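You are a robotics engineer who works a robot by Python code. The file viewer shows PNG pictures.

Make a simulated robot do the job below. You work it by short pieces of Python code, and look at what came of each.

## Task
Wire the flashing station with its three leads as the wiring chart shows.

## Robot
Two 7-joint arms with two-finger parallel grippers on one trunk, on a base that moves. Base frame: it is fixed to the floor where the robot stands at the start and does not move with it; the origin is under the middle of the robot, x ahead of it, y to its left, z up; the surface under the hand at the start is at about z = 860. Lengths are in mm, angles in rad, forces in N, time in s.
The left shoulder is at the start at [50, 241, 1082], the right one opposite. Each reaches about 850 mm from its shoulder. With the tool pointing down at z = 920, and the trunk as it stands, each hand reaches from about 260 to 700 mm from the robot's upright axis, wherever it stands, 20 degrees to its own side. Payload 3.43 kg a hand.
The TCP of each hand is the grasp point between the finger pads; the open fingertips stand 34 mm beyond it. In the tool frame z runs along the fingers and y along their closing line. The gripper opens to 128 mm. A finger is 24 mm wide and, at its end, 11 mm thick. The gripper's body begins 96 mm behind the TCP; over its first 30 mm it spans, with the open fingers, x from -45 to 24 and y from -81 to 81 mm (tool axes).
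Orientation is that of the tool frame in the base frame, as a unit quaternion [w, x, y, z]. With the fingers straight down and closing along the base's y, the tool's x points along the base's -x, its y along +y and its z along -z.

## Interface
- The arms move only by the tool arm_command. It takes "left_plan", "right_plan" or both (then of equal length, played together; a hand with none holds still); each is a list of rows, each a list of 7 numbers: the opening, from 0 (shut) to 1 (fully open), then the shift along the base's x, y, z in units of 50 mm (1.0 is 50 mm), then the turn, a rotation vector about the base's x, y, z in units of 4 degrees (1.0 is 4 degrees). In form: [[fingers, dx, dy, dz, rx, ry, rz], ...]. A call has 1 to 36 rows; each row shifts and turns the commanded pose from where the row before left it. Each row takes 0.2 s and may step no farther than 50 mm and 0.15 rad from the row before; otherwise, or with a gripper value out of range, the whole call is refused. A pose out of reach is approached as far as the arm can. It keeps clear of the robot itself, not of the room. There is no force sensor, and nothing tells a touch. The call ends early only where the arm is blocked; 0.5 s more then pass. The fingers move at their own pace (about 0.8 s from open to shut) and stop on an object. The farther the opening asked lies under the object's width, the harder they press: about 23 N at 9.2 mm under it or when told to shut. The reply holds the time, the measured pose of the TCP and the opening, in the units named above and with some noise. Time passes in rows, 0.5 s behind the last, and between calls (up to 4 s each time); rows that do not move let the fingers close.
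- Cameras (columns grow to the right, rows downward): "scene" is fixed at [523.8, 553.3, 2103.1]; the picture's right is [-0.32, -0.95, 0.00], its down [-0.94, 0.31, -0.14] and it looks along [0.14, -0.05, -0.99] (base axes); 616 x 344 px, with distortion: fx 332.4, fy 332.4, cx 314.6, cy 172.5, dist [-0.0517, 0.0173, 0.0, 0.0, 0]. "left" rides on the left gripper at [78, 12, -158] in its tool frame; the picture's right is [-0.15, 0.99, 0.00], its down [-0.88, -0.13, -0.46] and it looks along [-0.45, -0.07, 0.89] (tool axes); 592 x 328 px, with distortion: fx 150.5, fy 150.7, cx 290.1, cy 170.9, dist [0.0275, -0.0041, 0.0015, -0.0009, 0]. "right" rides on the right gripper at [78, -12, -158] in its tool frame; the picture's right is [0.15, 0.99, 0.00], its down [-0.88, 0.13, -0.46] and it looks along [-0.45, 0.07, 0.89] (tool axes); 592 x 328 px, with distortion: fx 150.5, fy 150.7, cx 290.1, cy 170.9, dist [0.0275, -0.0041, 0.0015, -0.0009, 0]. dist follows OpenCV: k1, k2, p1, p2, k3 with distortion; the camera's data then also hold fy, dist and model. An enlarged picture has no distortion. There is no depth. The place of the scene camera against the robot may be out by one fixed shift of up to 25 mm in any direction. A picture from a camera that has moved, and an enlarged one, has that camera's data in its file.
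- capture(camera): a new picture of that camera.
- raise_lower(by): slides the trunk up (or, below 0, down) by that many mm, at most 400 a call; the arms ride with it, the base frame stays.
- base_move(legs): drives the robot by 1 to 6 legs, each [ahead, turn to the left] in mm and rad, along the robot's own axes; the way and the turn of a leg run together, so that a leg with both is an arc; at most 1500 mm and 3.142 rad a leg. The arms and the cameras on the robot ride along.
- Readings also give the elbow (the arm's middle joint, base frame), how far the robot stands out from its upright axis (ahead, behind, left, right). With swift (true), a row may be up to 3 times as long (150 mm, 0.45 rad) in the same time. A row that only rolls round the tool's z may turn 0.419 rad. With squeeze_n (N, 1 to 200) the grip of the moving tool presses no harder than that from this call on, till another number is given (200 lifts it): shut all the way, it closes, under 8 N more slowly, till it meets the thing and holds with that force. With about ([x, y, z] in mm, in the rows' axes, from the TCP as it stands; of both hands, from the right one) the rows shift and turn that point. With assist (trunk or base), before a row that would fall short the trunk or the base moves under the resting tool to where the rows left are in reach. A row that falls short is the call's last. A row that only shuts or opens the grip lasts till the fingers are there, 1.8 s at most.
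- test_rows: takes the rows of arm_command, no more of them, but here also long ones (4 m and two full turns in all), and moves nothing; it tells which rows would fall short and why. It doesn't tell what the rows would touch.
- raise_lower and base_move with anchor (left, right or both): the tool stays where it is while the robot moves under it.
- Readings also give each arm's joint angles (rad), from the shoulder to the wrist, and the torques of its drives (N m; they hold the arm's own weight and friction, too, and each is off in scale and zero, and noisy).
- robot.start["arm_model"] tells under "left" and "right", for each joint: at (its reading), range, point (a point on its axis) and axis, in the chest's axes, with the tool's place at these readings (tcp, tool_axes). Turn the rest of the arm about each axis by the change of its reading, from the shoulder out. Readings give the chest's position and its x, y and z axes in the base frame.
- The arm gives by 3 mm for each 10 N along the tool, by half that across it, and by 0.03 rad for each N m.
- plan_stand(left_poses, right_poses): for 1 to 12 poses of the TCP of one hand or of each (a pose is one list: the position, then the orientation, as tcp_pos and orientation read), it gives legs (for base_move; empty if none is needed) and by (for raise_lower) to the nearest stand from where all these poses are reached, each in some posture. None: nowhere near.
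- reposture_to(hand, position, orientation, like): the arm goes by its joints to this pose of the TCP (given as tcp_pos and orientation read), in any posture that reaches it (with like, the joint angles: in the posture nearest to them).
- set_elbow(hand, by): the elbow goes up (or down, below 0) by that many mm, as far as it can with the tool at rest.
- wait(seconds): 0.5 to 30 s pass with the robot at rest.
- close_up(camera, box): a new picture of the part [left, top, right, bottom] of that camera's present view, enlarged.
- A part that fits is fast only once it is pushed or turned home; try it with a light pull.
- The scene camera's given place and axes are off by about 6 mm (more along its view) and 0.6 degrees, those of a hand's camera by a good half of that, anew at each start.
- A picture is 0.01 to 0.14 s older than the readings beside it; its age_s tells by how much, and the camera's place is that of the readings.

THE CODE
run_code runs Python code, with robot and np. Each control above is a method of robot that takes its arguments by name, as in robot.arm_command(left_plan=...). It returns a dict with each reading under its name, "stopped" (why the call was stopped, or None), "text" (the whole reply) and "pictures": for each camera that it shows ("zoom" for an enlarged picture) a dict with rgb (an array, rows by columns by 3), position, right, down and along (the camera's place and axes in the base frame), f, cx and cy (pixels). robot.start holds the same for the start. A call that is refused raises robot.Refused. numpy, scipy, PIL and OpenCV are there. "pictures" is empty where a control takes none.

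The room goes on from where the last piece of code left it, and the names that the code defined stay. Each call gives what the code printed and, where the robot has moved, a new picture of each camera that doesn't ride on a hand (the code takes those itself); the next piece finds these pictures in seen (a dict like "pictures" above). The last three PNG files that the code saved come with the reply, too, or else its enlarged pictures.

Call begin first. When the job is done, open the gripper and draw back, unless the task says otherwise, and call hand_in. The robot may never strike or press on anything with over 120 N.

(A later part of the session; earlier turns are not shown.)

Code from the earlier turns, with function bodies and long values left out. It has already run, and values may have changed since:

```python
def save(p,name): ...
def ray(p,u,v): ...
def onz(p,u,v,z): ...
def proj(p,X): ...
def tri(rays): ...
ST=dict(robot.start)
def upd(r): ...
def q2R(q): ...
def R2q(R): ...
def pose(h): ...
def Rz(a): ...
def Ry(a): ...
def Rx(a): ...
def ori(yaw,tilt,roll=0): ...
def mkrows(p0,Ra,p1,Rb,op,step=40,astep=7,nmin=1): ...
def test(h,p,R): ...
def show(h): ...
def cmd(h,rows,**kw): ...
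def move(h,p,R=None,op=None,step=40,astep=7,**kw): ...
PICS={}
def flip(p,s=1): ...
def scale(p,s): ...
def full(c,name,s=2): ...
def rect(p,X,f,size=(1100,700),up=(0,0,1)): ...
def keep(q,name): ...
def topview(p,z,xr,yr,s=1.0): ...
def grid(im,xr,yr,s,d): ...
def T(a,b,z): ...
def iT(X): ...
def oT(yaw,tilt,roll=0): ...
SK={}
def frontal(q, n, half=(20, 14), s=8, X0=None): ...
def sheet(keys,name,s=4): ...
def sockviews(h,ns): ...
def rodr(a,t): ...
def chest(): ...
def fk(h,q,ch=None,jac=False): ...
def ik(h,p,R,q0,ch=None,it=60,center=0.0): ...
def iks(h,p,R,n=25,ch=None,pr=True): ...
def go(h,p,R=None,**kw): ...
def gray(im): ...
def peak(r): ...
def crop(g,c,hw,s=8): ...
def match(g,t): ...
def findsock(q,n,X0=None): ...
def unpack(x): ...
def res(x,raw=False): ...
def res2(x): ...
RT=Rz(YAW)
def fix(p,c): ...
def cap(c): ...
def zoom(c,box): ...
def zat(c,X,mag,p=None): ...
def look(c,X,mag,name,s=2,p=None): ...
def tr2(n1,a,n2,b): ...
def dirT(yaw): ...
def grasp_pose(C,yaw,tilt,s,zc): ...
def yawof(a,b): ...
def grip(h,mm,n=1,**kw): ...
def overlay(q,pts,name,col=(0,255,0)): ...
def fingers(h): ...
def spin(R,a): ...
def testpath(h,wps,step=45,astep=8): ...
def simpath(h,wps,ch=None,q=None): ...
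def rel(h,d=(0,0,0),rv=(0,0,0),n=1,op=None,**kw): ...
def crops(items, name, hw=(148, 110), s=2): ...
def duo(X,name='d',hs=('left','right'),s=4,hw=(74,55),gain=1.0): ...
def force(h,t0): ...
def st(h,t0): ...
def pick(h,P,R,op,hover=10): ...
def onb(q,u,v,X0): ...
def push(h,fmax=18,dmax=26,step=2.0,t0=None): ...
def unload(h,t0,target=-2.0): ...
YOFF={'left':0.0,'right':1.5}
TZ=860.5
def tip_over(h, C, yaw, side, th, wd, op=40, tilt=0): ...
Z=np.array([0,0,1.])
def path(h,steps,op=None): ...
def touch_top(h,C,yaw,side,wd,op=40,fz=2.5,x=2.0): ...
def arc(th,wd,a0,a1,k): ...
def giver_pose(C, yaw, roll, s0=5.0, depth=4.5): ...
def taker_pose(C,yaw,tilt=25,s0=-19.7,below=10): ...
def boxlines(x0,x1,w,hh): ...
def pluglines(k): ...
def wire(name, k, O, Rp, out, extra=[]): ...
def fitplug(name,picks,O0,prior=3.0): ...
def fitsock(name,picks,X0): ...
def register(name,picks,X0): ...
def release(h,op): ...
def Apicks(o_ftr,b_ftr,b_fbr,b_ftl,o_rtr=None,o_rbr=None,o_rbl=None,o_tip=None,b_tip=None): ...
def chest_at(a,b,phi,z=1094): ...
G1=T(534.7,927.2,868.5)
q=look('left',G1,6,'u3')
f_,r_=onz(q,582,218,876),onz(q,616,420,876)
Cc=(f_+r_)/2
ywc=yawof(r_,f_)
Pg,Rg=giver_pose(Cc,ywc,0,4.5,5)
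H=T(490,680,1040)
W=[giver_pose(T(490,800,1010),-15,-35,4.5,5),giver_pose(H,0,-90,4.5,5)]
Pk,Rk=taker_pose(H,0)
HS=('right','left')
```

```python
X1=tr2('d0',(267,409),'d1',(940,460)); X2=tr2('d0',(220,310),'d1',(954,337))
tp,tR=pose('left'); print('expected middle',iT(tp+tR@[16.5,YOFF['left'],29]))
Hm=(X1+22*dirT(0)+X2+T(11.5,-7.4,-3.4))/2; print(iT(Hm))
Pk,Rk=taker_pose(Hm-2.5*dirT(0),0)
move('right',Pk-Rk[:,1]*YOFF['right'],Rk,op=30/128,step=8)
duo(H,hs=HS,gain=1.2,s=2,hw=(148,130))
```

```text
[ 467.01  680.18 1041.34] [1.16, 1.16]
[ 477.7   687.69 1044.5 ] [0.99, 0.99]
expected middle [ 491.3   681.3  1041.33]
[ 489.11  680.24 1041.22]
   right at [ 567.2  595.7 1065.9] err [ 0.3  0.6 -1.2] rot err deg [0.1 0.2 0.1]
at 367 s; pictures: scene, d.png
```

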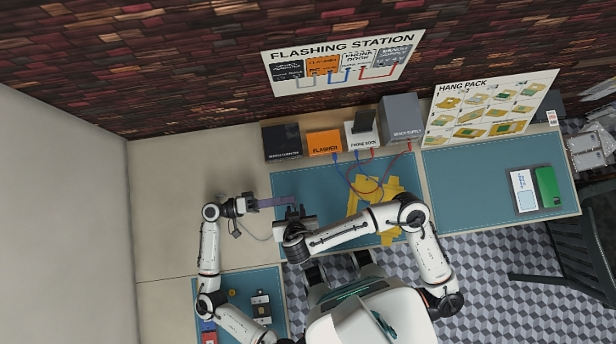

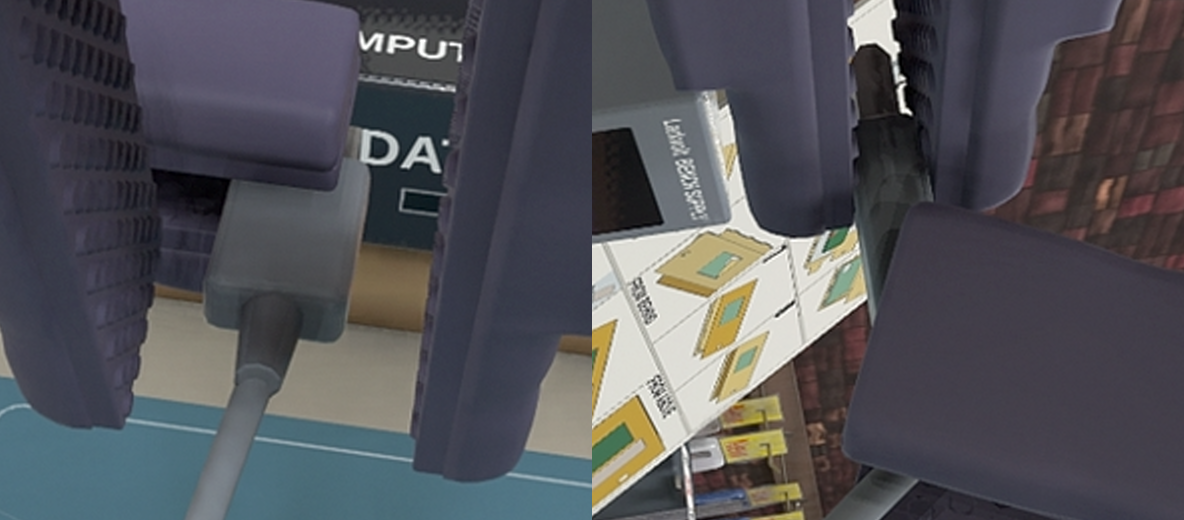

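```python
rel('right',RT@np.array([0.5,1.6,-0.5]))
tl0=np.array(ST['left_joint torques']); tr0=np.array(ST['right_joint torques'])
grip('right',0); st('left',tl0); st('right',tr0)
assert 14<ST['right_gripper_width']<17
grip('left',28)
rel('left',RT@np.array([6,6,0]),n=2); rel('left',RT@np.array([15,70,10]),n=4)
OB=(T(570,820,1030),oT(-78,58))
go('left',T(535,830,1060),OB[1],step=25); go('left',*OB,op=1.0); show('left')
Pk,Rk=taker_pose(SK['FPC']-(21+16)*dirT(0)+Z*0.5,0); Pk=Pk-Rk[:,1]*YOFF['right']
go('right',T(540,610,1000),Rk,step=15); go('right',T(590,582,950),Rk,step=15); go('right',Pk,Rk,step=10)
duo(SK['FPC']-21*dirT(0),hs=HS,gain=1.3,s=3,hw=(99,100))
```

```text
[ 507.64  710.32 1041.5 ] F [-0.04 -0.45  0.09] tilt 16.1 w 7.1
   [ 464.23  680.83 1066.1 ] F [-0.27 -1.43  1.01] tilt 24.8 w 15.1
   left at [ 661.5  732.5 1056.4] err [-0.4 -0.3 -3.6] rot err deg [-0.1  0.  -0.1]
   left at [ 695.5  717.9 1030.9] err [0.7 0.6 0.9] rot err deg [ 0.  -0.  -0.2]
left tcp [ 695.5  717.9 1030.9] z [0.037, -0.847, -0.531] y [0.999, 0.044, 0.0] w 128.1 q [1.19, 0.66, -0.66, 1.1, 1.95, -1.66, -1.14] elb [408.2, 932.6, 1047.8]
   right at [ 630.6  515.3 1000.8] err [-0.7  0.4  0.8] rot err deg [0.1 0.2 0.1]
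   right at [677.4 479.8 949.5] err [ 1.2  0.6 -0.5] rot err deg [ 0.  -0.3  0.1]
   right at [688.5 473.  934. ] err [-1.5 -0.3  0.8] rot err deg [ 0.  -0.3  0. ]
at 381 s; pictures: scene, d.png
```

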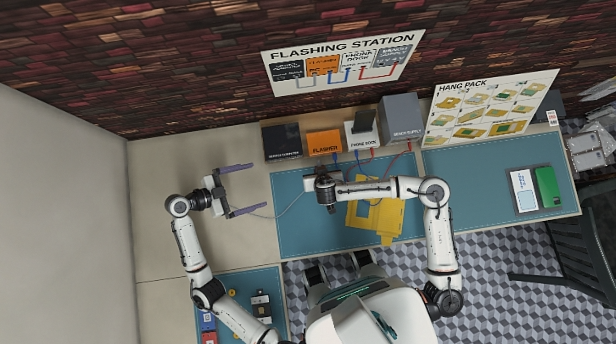

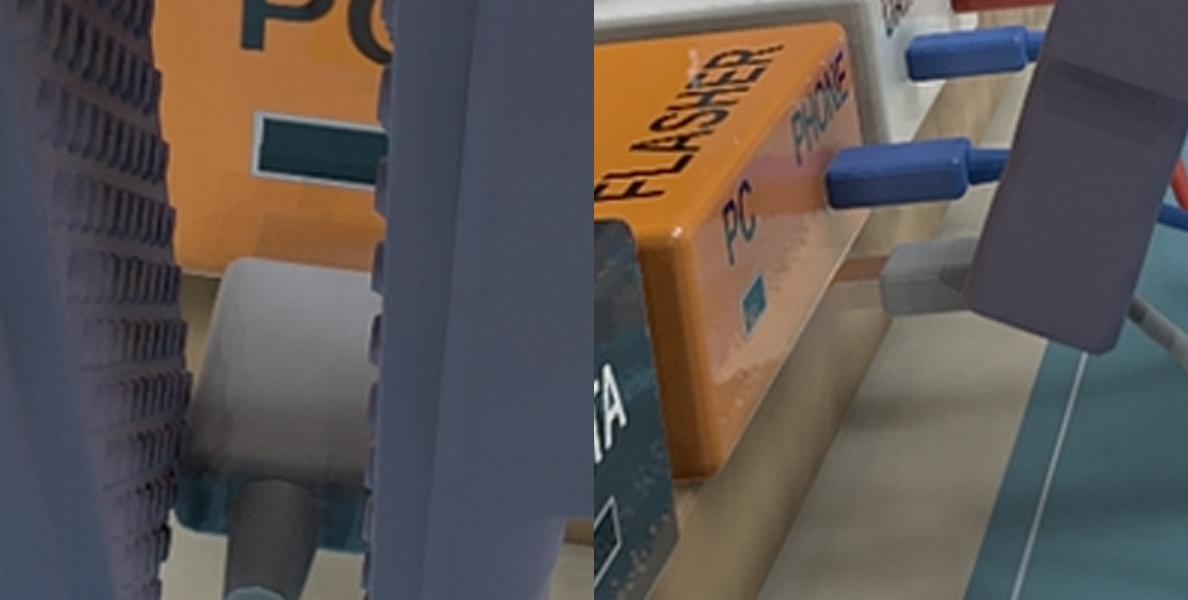

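```python
def mirror(L): return [(i,uv,(l[0],-l[1],l[2])) for i,uv,l in L]
register('d',[(0,(260,145),(0,6.6,0)),(1,(753,305),(0,0,0))],SK['FPC'])
O,Rp=fitplug('d',mirror(Apicks((233,258),(881,279),(886,315),(897,246),(178,468),(180,527),None,(265,213),(836,283))),SK['FPC']-25*dirT(0))
e=iT(SK['FPC']-(O+Rp@[9,0,0])); print(e)
wire('d','A',O,Rp,'w',[SK['FPC']])
```

```text
cam 0 shift [-0.01  0.35  0.05]
cam 1 shift [-1.53  0.   -1.28]
O [642.28 578.15 908.13] roll,pitch,yaw [-0.11 -2.59 -0.14] res mm [-0.04  0.26  0.06 -0.35 -0.11  0.45  0.16 -0.13  0.17 -0.27 -0.09  0.15 -0.07 -0.03 -0.18 -0.06]
[13.52  1.85 -1.76]
at 381 s; pictures: w.png
```

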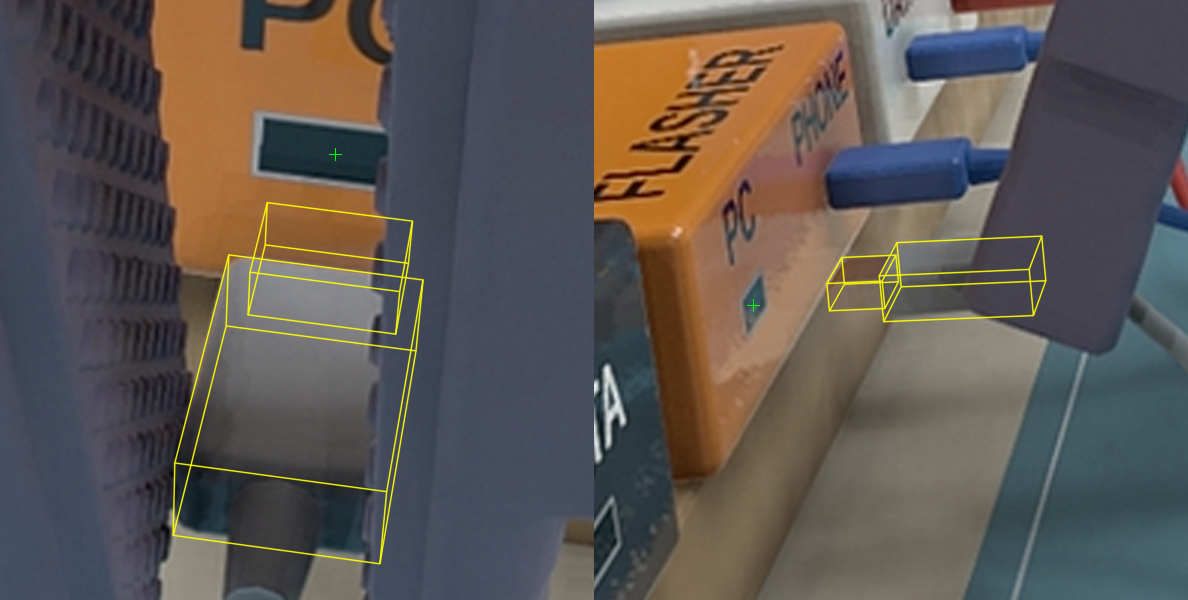

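```python
rel('right',RT@np.array([10.8,1.85,-1.5]),n=5)
duo(SK['FPC']-6*dirT(0),hs=HS,gain=1.3,s=5,hw=(59,50))
```

```text
at 382 s; pictures: scene, d.png
```

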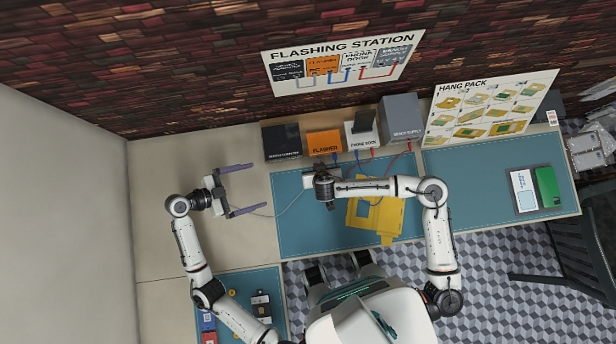

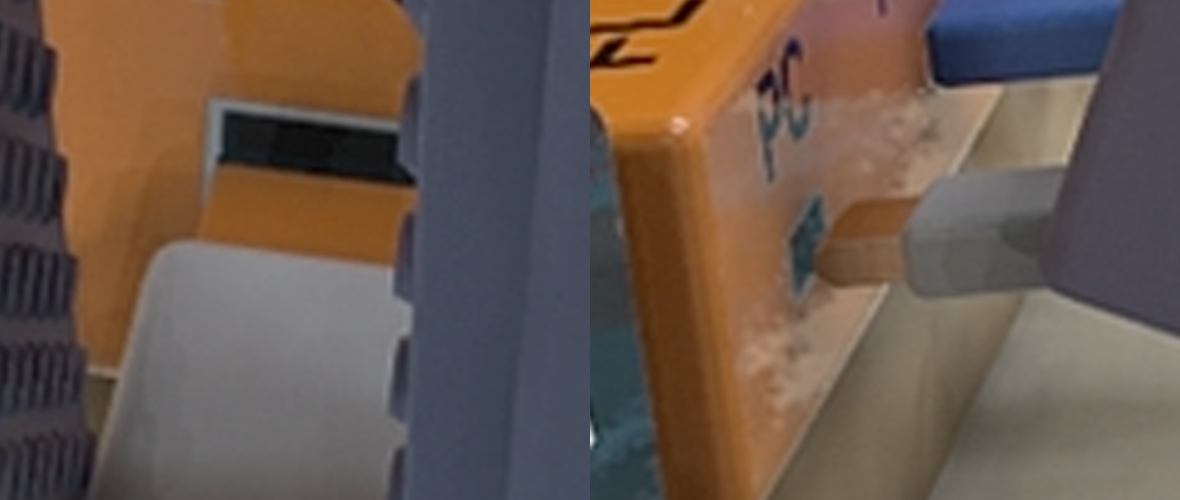

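```python
register('d',[(0,(223,109),(0,6.6,2.75)),(1,(806,247),(0,0,0))],SK['FPC'])
O,Rp=fitplug('d',mirror(Apicks((159,241),(904,234),(913,297),(936,177),o_tip=(216,168),b_tip=(829,239))),SK['FPC']-12*dirT(0),prior=0.7)
e=iT(SK['FPC']-(O+Rp@[9,0,0])); print(e)
assert np.abs(e[1:]).max()<1.6
rel('right',RT@np.array([max(e[0]-1.7,0),e[1],e[2]]),n=2)
t0=np.array(ST['right_joint torques'])
push('right',fmax=5,dmax=6,step=1.5,t0=t0)
duo(SK['FPC']-6*dirT(0),hs=HS,gain=1.3,s=5,hw=(59,50))
```

```text
cam 0 shift [-0.55  1.99 -0.45]
cam 1 shift [-1.57 -0.07 -1.1 ]
O [653.08 580.41 906.9 ] roll,pitch,yaw [-0.09 -0.33 -0.2 ] res mm [ 0.17 -0.13  0.08 -0.32  0.14  0.18  0.06 -0.02 -0.07 -0.24 -0.03  0.42]
[ 2.71 -0.4  -0.18]
1.5   [616.39 578.13 932.  ] F [ 0.88 -0.04 -0.06] tilt 25.3 w 15.1
3.0   [616.92 578.01 932.1 ] F [ 1.07 -0.21  0.58] tilt 25.3 w 15.1
4.5   [619.42 578.83 933.2 ] F [2.54 1.12 0.41] tilt 25.1 w 15.1
6.0   [618.81 578.83 932.3 ] F [ 4.95  0.22 -1.2 ] tilt 24.9 w 15.1
at 385 s; pictures: scene, d.png
```

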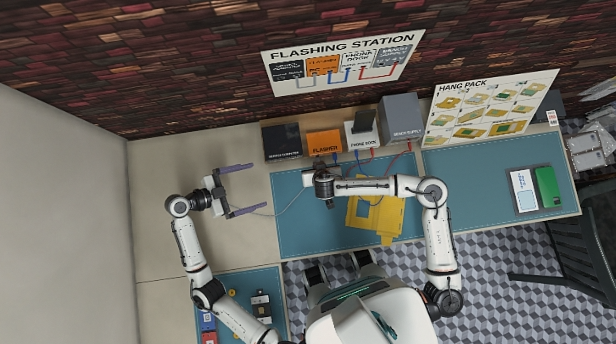

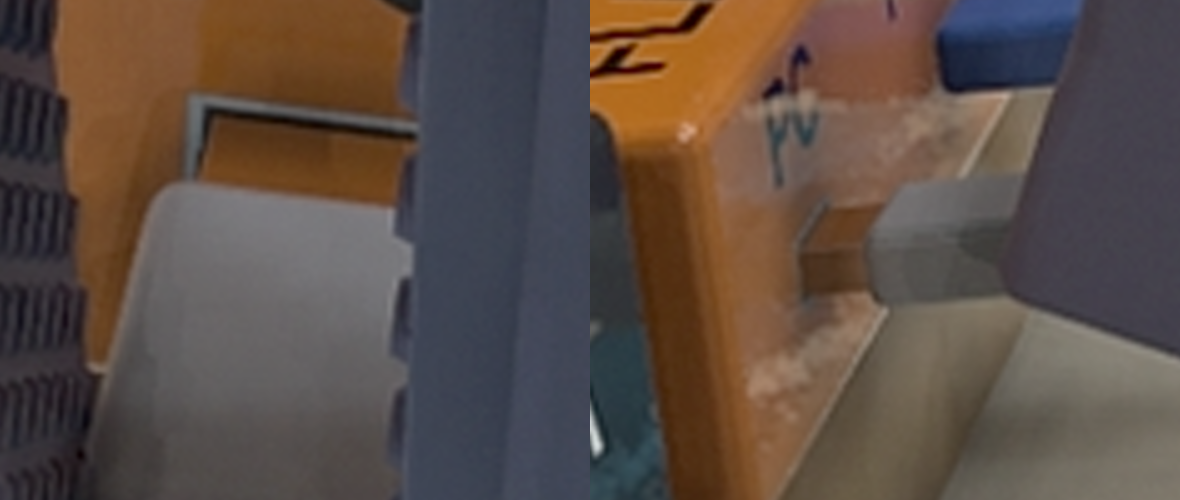

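```python
push('right',fmax=18,dmax=20,step=2,t0=t0)
duo(SK['FPC']-8*dirT(0),hs=HS,gain=1.3,s=4,hw=(74,60))
```

```text
2   [620.13 580.06 932.9 ] F [ 6.24  1.89 -1.6 ] tilt 24.8 w 15.1
4   [621.37 580.57 933.3 ] F [ 9.07  2.61 -1.83] tilt 24.6 w 15.1
6   [622.93 579.71 933.2 ] F [11.2   2.94 -2.04] tilt 24.3 w 15.1
8   [624.6  579.37 934.  ] F [ 9.19  1.51 -1.82] tilt 24.6 w 15.1
10   [625.51 579.42 932.8 ] F [ 9.5   2.31 -1.59] tilt 24.6 w 15.1
12   [625.7  579.45 933.  ] F [15.19  3.31 -2.41] tilt 24.2 w 15.1
14   [625.82 579.37 933.1 ] F [16.54  3.32 -2.26] tilt 24.0 w 15.1
16   [625.95 579.19 934.9 ] F [20.77  3.36 -1.19] tilt 23.6 w 15.1
at 390 s; pictures: scene, d.png
```

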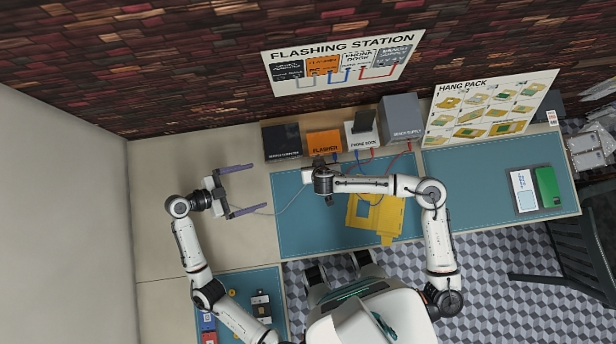

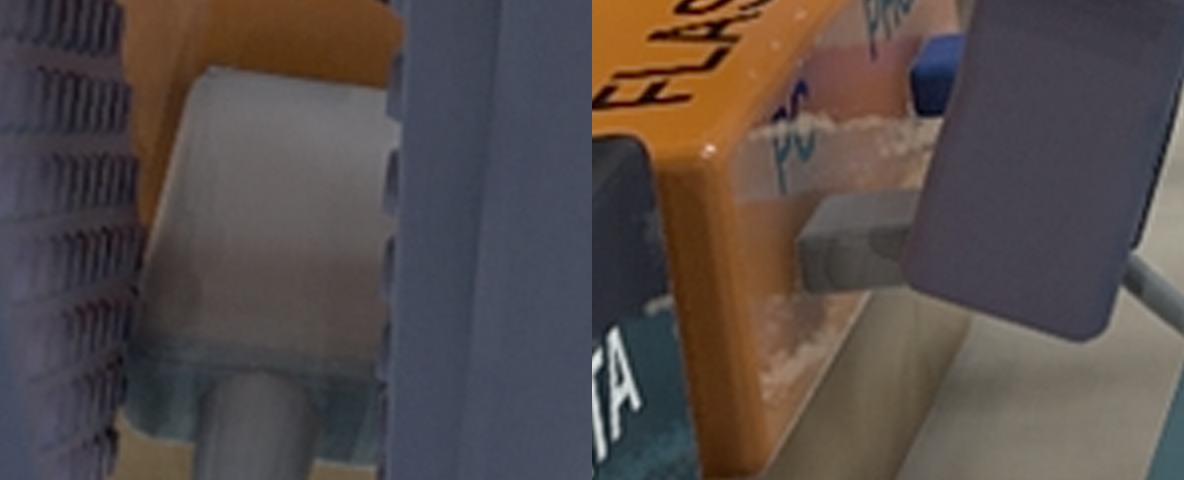

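```python
unload('right',t0); release('right',32)
duo(SK['FPC']-20*dirT(0),hs=HS,gain=1.2,s=2,hw=(148,110))
go('right',T(480,520,1100),oT(10,25),op=34/128)
go('left',T(500,900,1060),oT(-30,15),op=1.0); show('left')
look('left',T(520,860,865),1.5,'l1')
```

```text
[626.69 580.83 933.6 ] F [ 5.92 -0.59  1.57] tilt 24.4 w 15.1
   [626.69 580.83 933.5 ] F [ 3.62 -0.94  2.02] tilt 24.6 w 15.1
   [626.6  580.81 933.4 ] F [ 2.31 -0.93  2.12] tilt 24.7 w 15.1
   [626.51 580.7  933.3 ] F [ 0.47 -2.24  2.23] tilt 24.9 w 15.1
   [626.51 580.7  933.3 ] F [-1.35 -3.77  2.74] tilt 24.9 w 15.1
   [626.43 580.58 933.2 ] F [-3.52 -4.49  2.93] tilt 24.9 w 15.1
   right at [ 556.4  434.4 1102.4] err [-1.2 -1.3  2.4] rot err deg [-0.2 -0.3 -0.3]
   left at [ 638.1  808.8 1060.8] err [-0.6  1.3  0.8] rot err deg [ 0.2 -0.4  0.2]
left tcp [ 638.1  808.8 1060.8] z [0.208, -0.16, -0.965] y [0.63, 0.776, 0.007] w 128.1 q [1.53, 0.9, -0.99, 1.59, 1.56, -1.86, -0.05] elb [368.1, 981.4, 1133.2]
at 400 s; pictures: scene, d.png, l1.png
```

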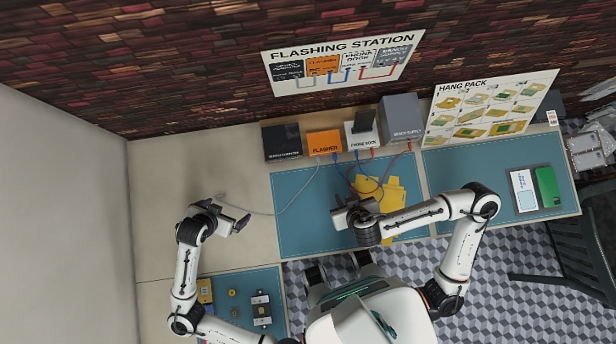

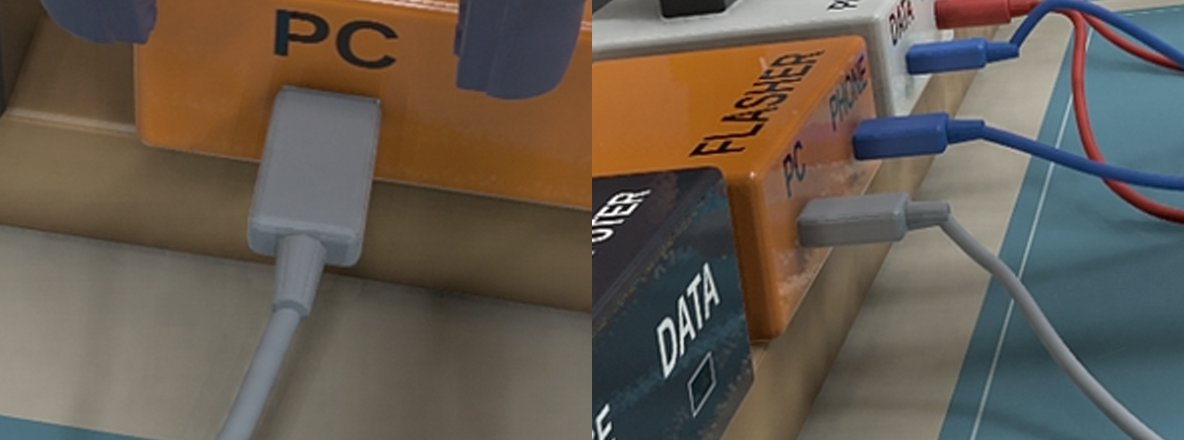

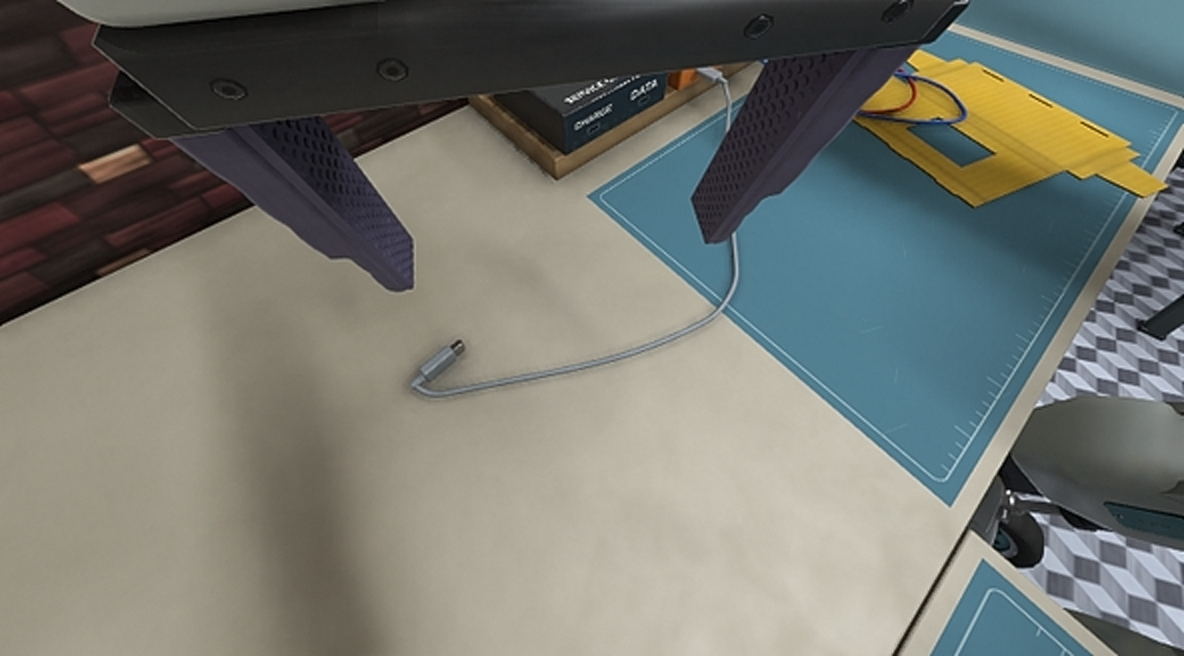

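```python
q=PICS['l1']
f_,r_=onz(q,449,346,876),onz(q,422,370,876); print(iT(f_),iT(r_),np.linalg.norm(f_-r_))
Cc=(f_+r_)/2; Cc[2]=TZ+8; ywc=yawof(r_,f_); print(ywc)
Pg,Rg=giver_pose(Cc,ywc,0,4.5,5)
go('left',Pg+Z*90,Rg,op=22/128)
go('left',Pg+Z*28,Rg,step=20); show('left')
q=look('left',Cc,6,'u3')
```

```text
[575.24 954.21 876.  ] [571.9  978.03 876.  ] 24.04984179297122
-82.00699729261511
   left at [720.7 844.4 987.3] err [-0.9 -0.  -0.2] rot err deg [ 0.2  0.2 -0.2]
   left at [721.  843.3 925.3] err [-0.6 -1.1 -0.2] rot err deg [ 0.2 -0.  -0. ]
left tcp [721.  843.3 925.3] z [0.0, 0.003, -1.0] y [1.0, -0.023, -0.0] w 21.9 q [1.52, 0.61, -1.33, 0.99, 1.42, -1.73, -1.28] elb [433.1, 916.8, 1116.3]
at 404 s; pictures: scene, u3.png
```

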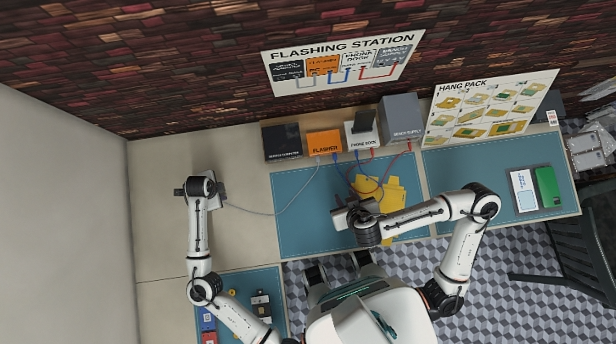

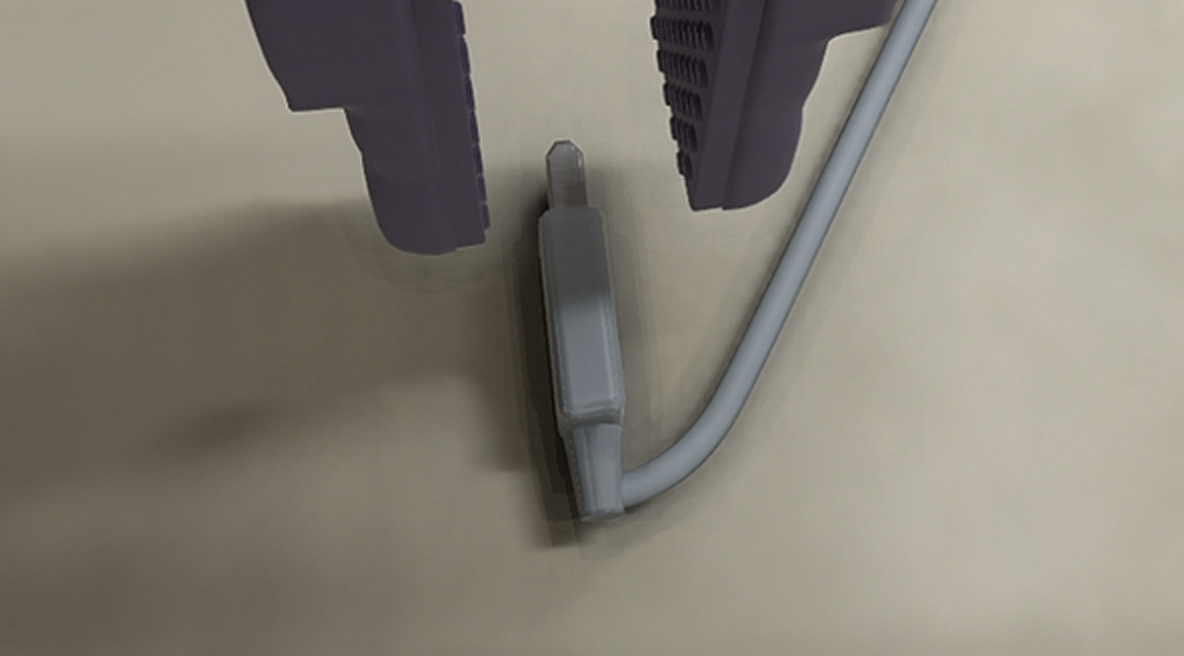

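```python
f_,r_=onz(q,570,209,876),onz(q,593,411,876); print(iT(f_),iT(r_),np.linalg.norm(f_-r_))
Cc=(f_+r_)/2; Cc[2]=TZ+8; ywc=yawof(r_,f_); print(ywc)
Pg,Rg=giver_pose(Cc,ywc,0,4.5,3.5)
pick('left',Pg-Rg[:,1]*YOFF['left'],Rg,19,hover=16)
rel('left',RT@np.array([-10,-15,50]),n=5)
go('left',*giver_pose(T(550,935,950),-20,0,4.5,3.5),step=15,astep=5)
go('left',*giver_pose(T(540,920,970),55,0,4.5,3.5),step=15,astep=5)
tp,tR=pose('left'); look('left',tp+tR@[40,0,30],2,'l1')
```

```text
[575.93 953.49 876.  ] [573.67 978.05 876.  ] 24.658606569536694
-84.75372591038449
err [ 0.97  0.79 -1.3 ]
   [577.13 950.27 897.7 ] F [-0.19 -0.4   0.13] tilt -0.1 w 18.6
   [578.53 950.4  898.5 ] F [-0.42 -0.2   0.63] tilt -0.1 w 7.0
   left at [708.4 827.  980.1] err [ 0.4  1.1 -0.4] rot err deg [0.3 0.2 0.3]
   left at [ 692.7  831.7 1000.7] err [-0.2 -0.9  0.2] rot err deg [-0.1 -0.  -0.2]
at 414 s; pictures: scene, l1.png
```

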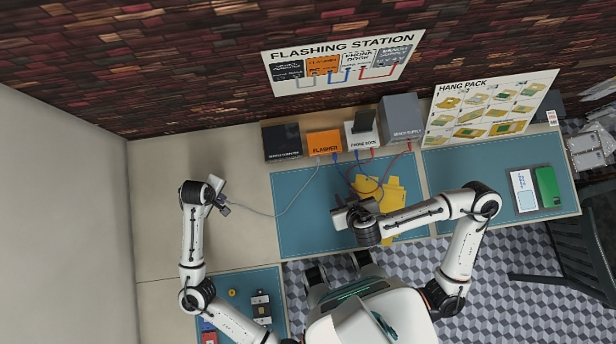

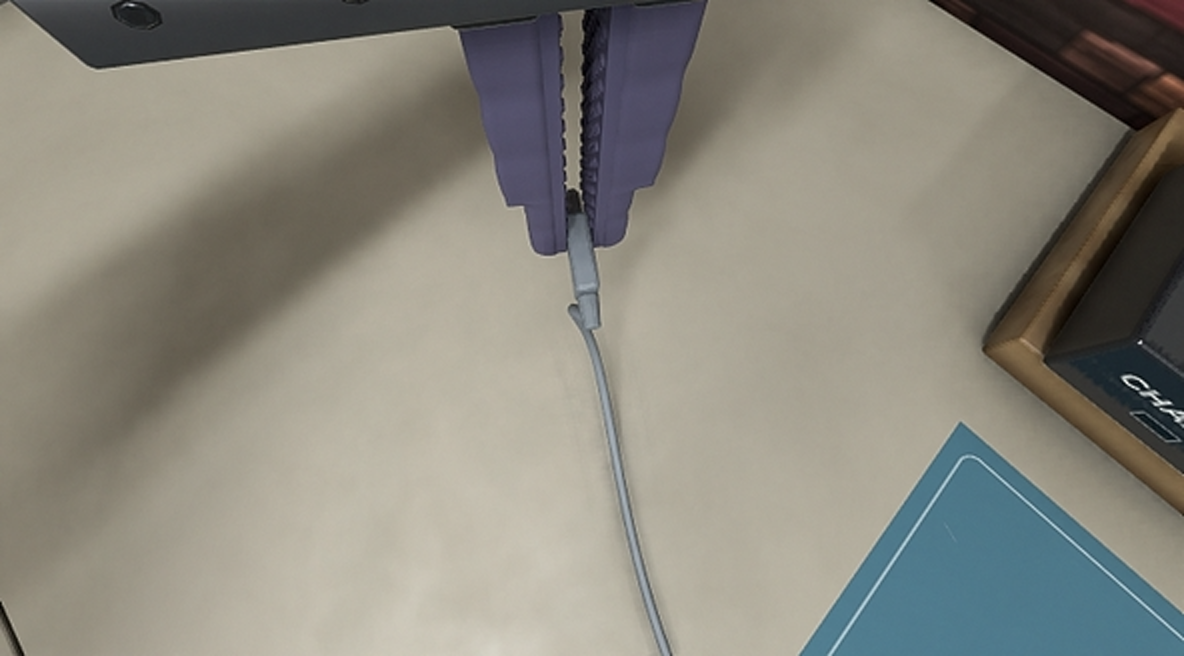

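```python
H=T(510,690,1040)
W=[giver_pose(T(520,860,1010),15,-30,4.5,3.5),giver_pose(T(510,780,1040),0,-65,4.5,3.5),giver_pose(H,0,-90,4.5,3.5)]
for w in W: go('left',*w,step=15,astep=5)
show('left')
Pk,Rk=taker_pose(H,0)
go('right',T(480,600,1130),Rk,op=34/128); go('right',Pk+Z*35,Rk,step=20); show('right')
duo(H-8*dirT(0),hs=HS,gain=1.2,s=2,hw=(148,130))
```

```text
left at [ 667.4  781.  1037.6] err [ 0.6 -0.6  1.2] rot err deg [0.1 0.1 0.1]
   left at [ 649.4  713.1 1052.5] err [-0.5  1.  -0.4] rot err deg [-0.   0.1  0.3]
   left at [ 636.4  626.5 1040. ] err [0.5 0.4 0. ] rot err deg [-0.2 -0.1  0.2]
left tcp [ 636.4  626.5 1040. ] z [-0.158, -0.987, 0.003] y [0.003, -0.003, -1.0] w 7.0 q [0.92, 0.63, -0.69, 1.25, 2.48, -1.46, 0.22] elb [383.0, 920.3, 985.3]
   right at [ 567.9  514.7 1129.3] err [-2.6  0.  -0.7] rot err deg [0.1 0.4 0. ]
   right at [ 593.2  602.7 1100.9] err [1.4 0.3 0. ] rot err deg [ 0.3 -0.1  0.2]
right tcp [ 593.2  602.7 1100.9] z [0.418, -0.063, -0.906] y [0.158, 0.987, 0.005] w 34.0 q [2.14, -0.09, -1.61, 1.35, 1.71, -1.64, 1.64] elb [456.4, 321.5, 1293.4]
at 423 s; pictures: scene, d.png
```

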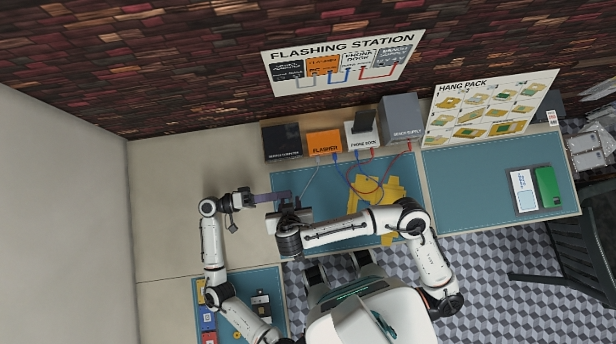

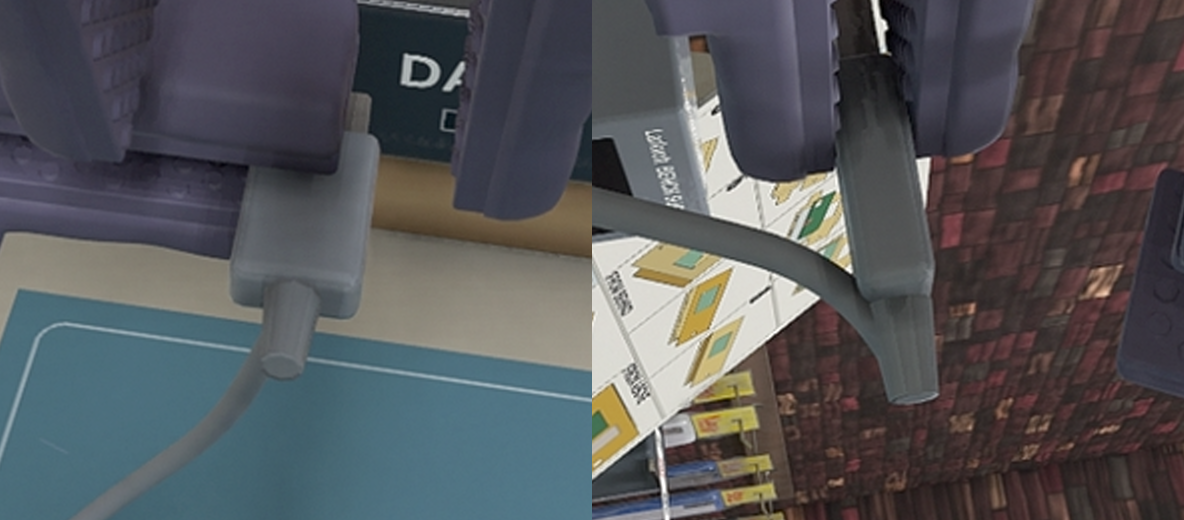

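```python
X1=tr2('d0',(283,366),'d1',(913,398)); X2=tr2('d0',(233,260),'d1',(933,272))
tp,tR=pose('left'); print('expected middle',iT(tp+tR@[16.5,YOFF['left'],30.5]))
Hm=(X1+22*dirT(0)+X2+T(11.5,-7.4,-3.4))/2; print(iT(Hm))
def polyl(p): 
    p=np.array(p,float); return np.vstack([p[i]+(p[i+1]-p[i])*t for i in range(len(p)-1) for t in np.linspace(0,1,12,endpoint=False)])
c1=polyl([(905,380),(860,318),(800,264),(750,244),(700,230),(600,206)])
for uv in [(262,358),(232,402),(190,445),(130,485)]:
    best=min((tri([ray(PICS['d0'],*uv),ray(PICS['d1'],*w)]) for w in c1),key=lambda t:t[1][0])
    print(iT(best[0]-Hm),best[1])
```

```text
[ 487.03  689.32 1039.87] [0.48, 0.48]
[ 497.91  697.13 1043.71] [0.24, 0.24]
expected middle [ 508.93  689.77 1040.47]
[ 509.22  689.52 1040.09]
[-20.86   2.43  -0.94] [0.56, 0.56]
[-23.47   5.58  -2.52] [2.9, 2.9]
[-26.3   10.01  -4.03] [5.11, 5.11]
[-29.37  16.37  -5.44] [7.06, 7.06]
at 423 s; pictures: none, as the robot has not moved
```

```python
Pk,Rk=taker_pose(Hm-2.5*dirT(0),0)
move('right',Pk-Rk[:,1]*0.5,Rk,op=30/128,step=8)
duo(H,hs=HS,gain=1.2,s=2,hw=(148,130))
```

```text
right at [ 588.4  601.8 1064.8] err [ 0.  -0.2 -1.2] rot err deg [ 0.2 -0.2  0. ]
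at 424 s; pictures: scene, d.png
```

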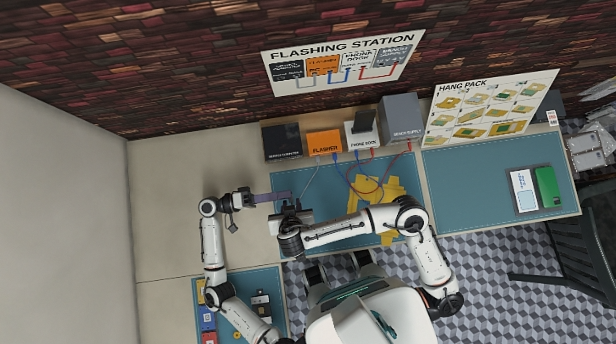

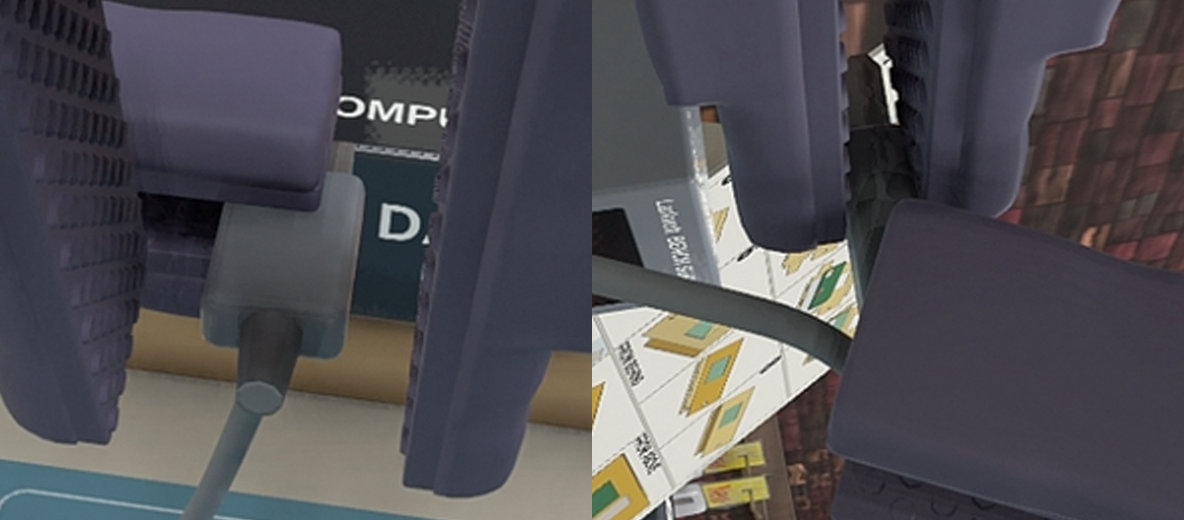

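```python
tp,tR=pose('right'); tg,gR=pose('left')
kf=iT(onb(PICS['d1'],900,199,tp+tR[:,1]*26)); ge=iT(tg+gR@[12,0,34]); print(kf,ge)
gap=ge[0]-kf[0]
rel('right',RT@np.array([min(0,gap-3),0,0]))
tl0=np.array(ST['left_joint torques']); tr0=np.array(ST['right_joint torques'])
grip('right',0); st('left',tl0); st('right',tr0)
assert 14<ST['right_gripper_width']<17
grip('left',24)
rel('left',RT@np.array([10,6,0]),n=2); rel('left',RT@np.array([15,70,10]),n=4)
OB=(T(570,880,1030),oT(-78,58))
go('left',T(545,860,1060),OB[1],step=25); go('left',*OB,op=1.0); show('left')
Pk,Rk=taker_pose(SK['CD']-(21+16)*dirT(0)+Z*0.5,0); Pk=Pk-Rk[:,1]*0.5
go('right',T(550,680,1000),Rk,step=15); go('right',T(580,669,950),Rk,step=12); go('right',Pk,Rk,step=8)
duo(SK['CD']-21*dirT(0),hs=HS,gain=1.5,s=3,hw=(99,100))
look('left',SK['CD']-70*dirT(0)-Z*30,2.5,'l1')
```

```text
[ 507.95  714.85 1040.53] [ 513.58  686.28 1040.45]
   [ 525.31  719.99 1040.4 ] F [-0.15  0.92  0.08] tilt 122.9 w 7.0
   [ 483.67  688.97 1065.2 ] F [-0.67 -1.36 -0.33] tilt 25.2 w 15.0
   left at [ 678.1  759.  1060.1] err [ 1.5 -1.8  0.1] rot err deg [ 0.5 -0.5 -0. ]
   left at [ 705.   776.  1028.7] err [ 0.5 -0.5 -1.3] rot err deg [-0.1  0.1  0.2]
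left tcp [ 705.   776.  1028.7] z [0.042, -0.848, -0.529] y [0.999, 0.051, -0.002] w 128.0 q [1.28, 0.68, -0.69, 0.86, 1.96, -1.77, -1.3] elb [407.7, 937.4, 1068.0]
   right at [650.9 580.2 999.8] err [-1.6 -2.1 -0.2] rot err deg [ 0.  -0.4  0. ]
   right at [680.9 566.4 949.8] err [ 0.6 -0.2 -0.2] rot err deg [ 0.2 -0.2  0.2]
   right at [704.  562.4 933.9] err [-0.3  2.   0.8] rot err deg [ 0.2  0.1 -0.4]
at 437 s; pictures: scene, d.png, l1.png
```

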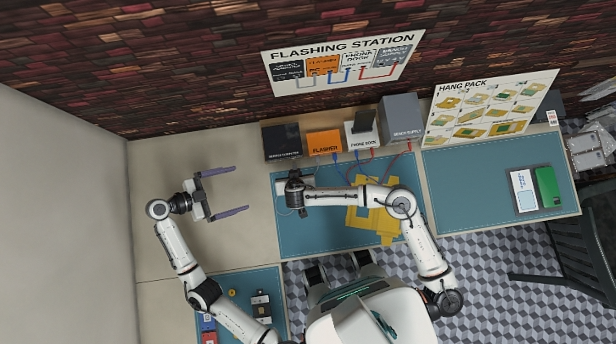

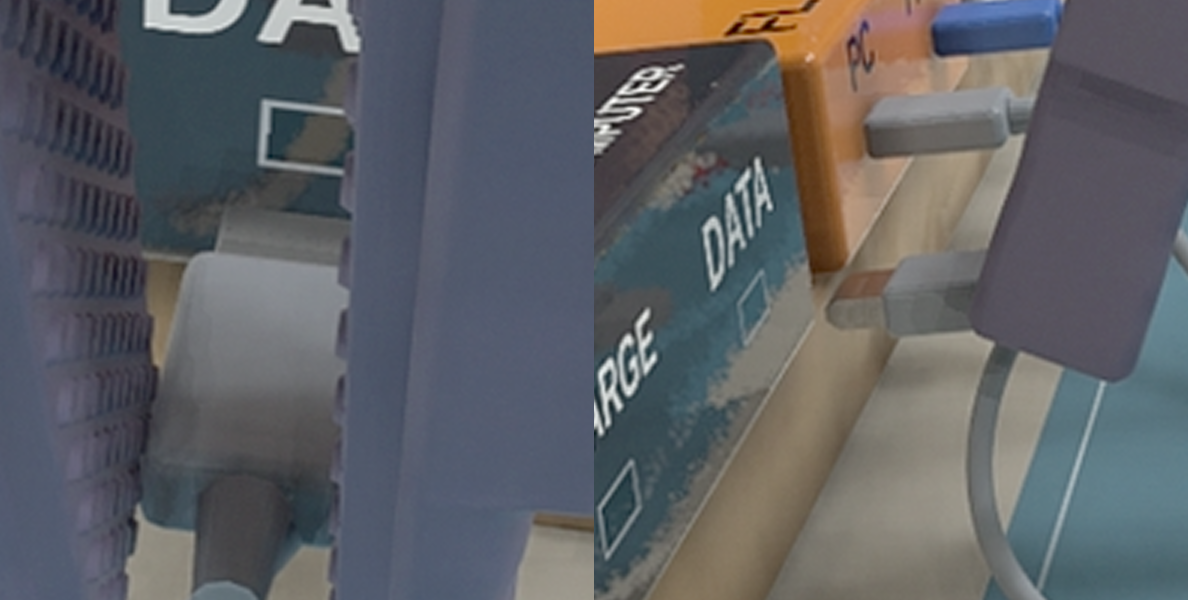

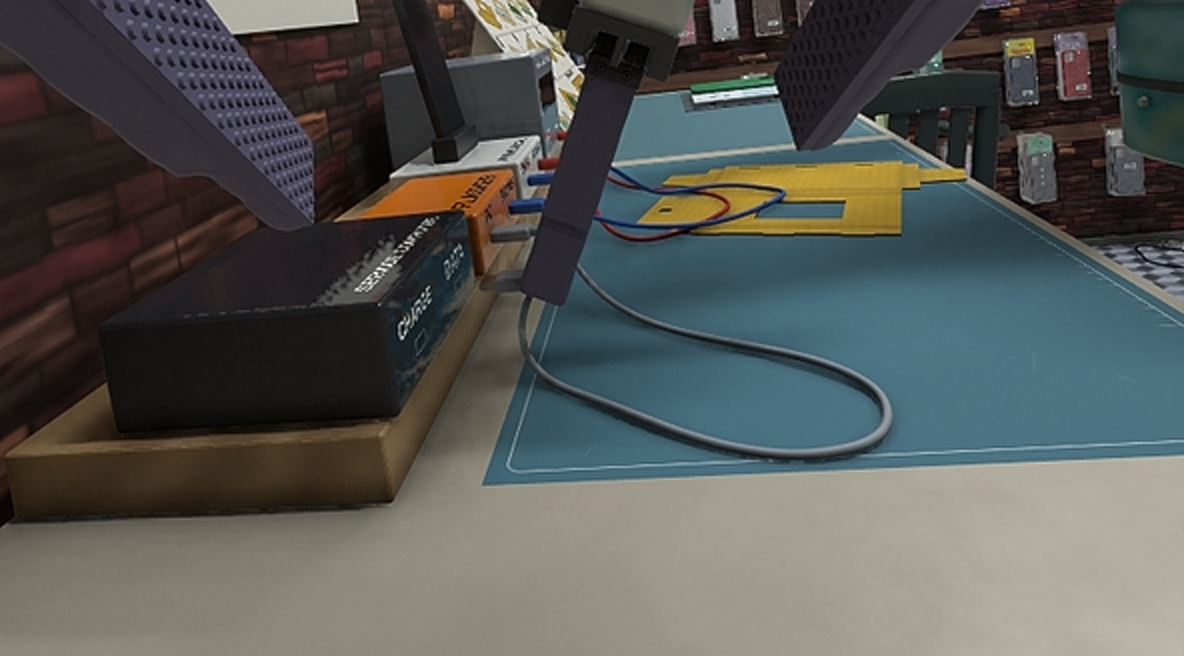

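```python
register('d',[(0,(267,133),(0,6.6,0)),(1,(754,307),(0,0,0))],SK['CD'])
O,Rp=fitplug('d',mirror(Apicks((195,254),(884,294),(890,335),(903,258),(147,462),(148,522),None,(226,209),(837,299))),SK['CD']-25*dirT(0))
e=iT(SK['CD']-(O+Rp@[9,0,0])); print(e)
wire('d','A',O,Rp,'w',[SK['CD'],SK['CH']])
assert 10<e[0]<20 and np.abs(e[1:]).max()<4
rel('right',RT@np.array([e[0]-3,e[1],e[2]]),n=5)
duo(SK['CD']-6*dirT(0),hs=HS,gain=1.5,s=5,hw=(59,50))
```

```text
cam 0 shift [-0.61  1.42 -0.68]
cam 1 shift [-0.28  0.16 -0.69]
O [642.21 669.37 907.35] roll,pitch,yaw [-0.28 -2.22  0.3 ] res mm [ 0.04  0.02  0.23 -0.07  0.    0.36  0.24 -0.09  0.13 -0.24 -0.03  0.11 -0.03 -0.32 -0.18  0.09]
[13.62 -2.2  -0.94]
at 438 s; pictures: scene, w.png, d.png
```

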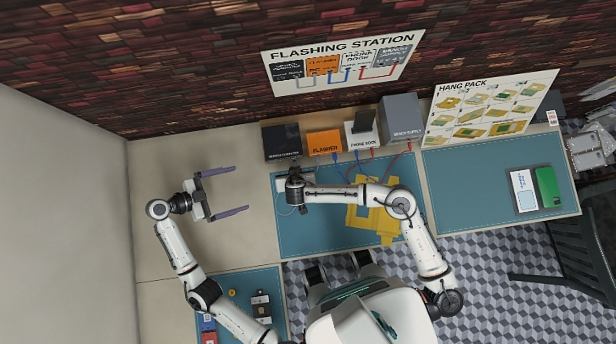

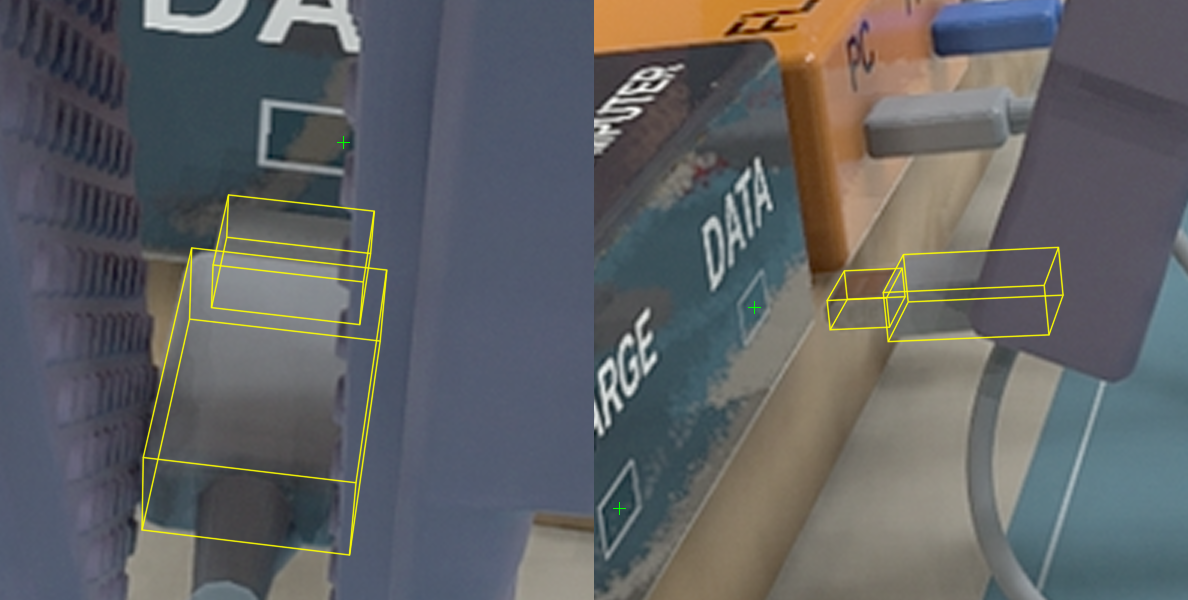

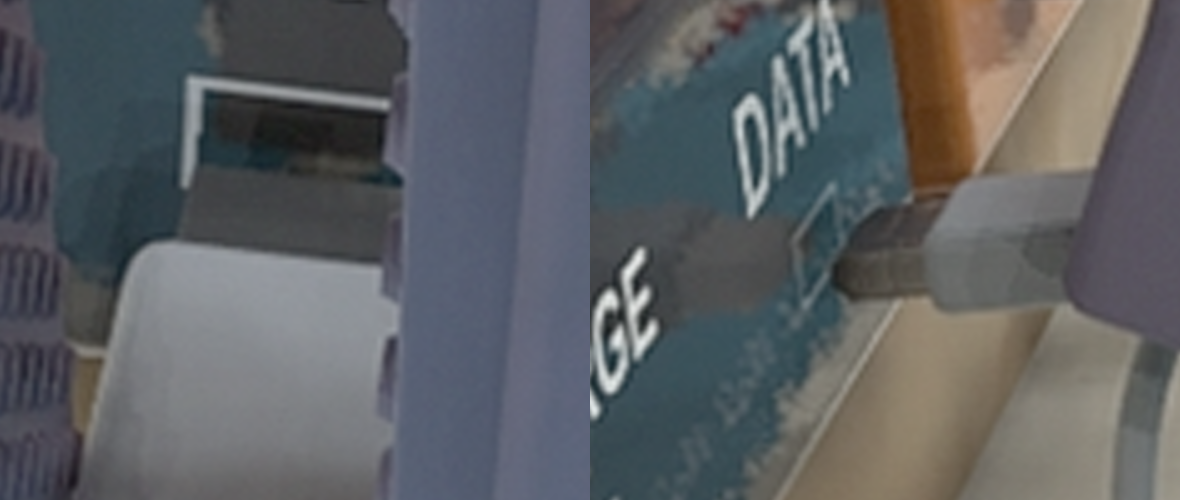

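```python
register('d',[(0,(202,87),(0,6.6,2.75)),(1,(817,246),(0,0,0))],SK['CD'])
O,Rp=fitplug('d',mirror(Apicks((142,241),(925,241),(935,310),(958,182),o_tip=(199,167),b_tip=(846,249))),SK['CD']-12*dirT(0),prior=0.7)
e=iT(SK['CD']-(O+Rp@[9,0,0])); print(e)
assert np.abs(e[1:]).max()<1.8
rel('right',RT@np.array([max(e[0]-1.7,0),e[1],e[2]]),n=2)
t0=np.array(ST['right_joint torques'])
push('right',fmax=5,dmax=6,step=1.5,t0=t0)
duo(SK['CD']-6*dirT(0),hs=HS,gain=1.5,s=5,hw=(59,50))
```

```text
cam 0 shift [-1.    0.96 -1.24]
cam 1 shift [-0.51  0.07 -0.63]
O [652.82 667.37 905.93] roll,pitch,yaw [ 0.06 -0.13  0.24] res mm [ 0.23 -0.17  0.05 -0.11  0.06  0.2   0.3  -0.14 -0.12 -0.29 -0.1   0.36]
[ 3.   -0.19  0.81]
1.5   [617.26 665.82 934.  ] F [ 0.77  0.75 -0.99] tilt 24.9 w 15.0
3.0   [618.39 665.7  931.7 ] F [ 2.02  0.88 -1.28] tilt 24.8 w 15.0
4.5   [617.32 666.03 934.1 ] F [ 3.17  0.63 -1.07] tilt 24.7 w 15.0
6.0   [619.24 664.83 933.4 ] F [ 3.21  1.46 -0.51] tilt 24.7 w 15.0
at 441 s; pictures: scene, d.png
```

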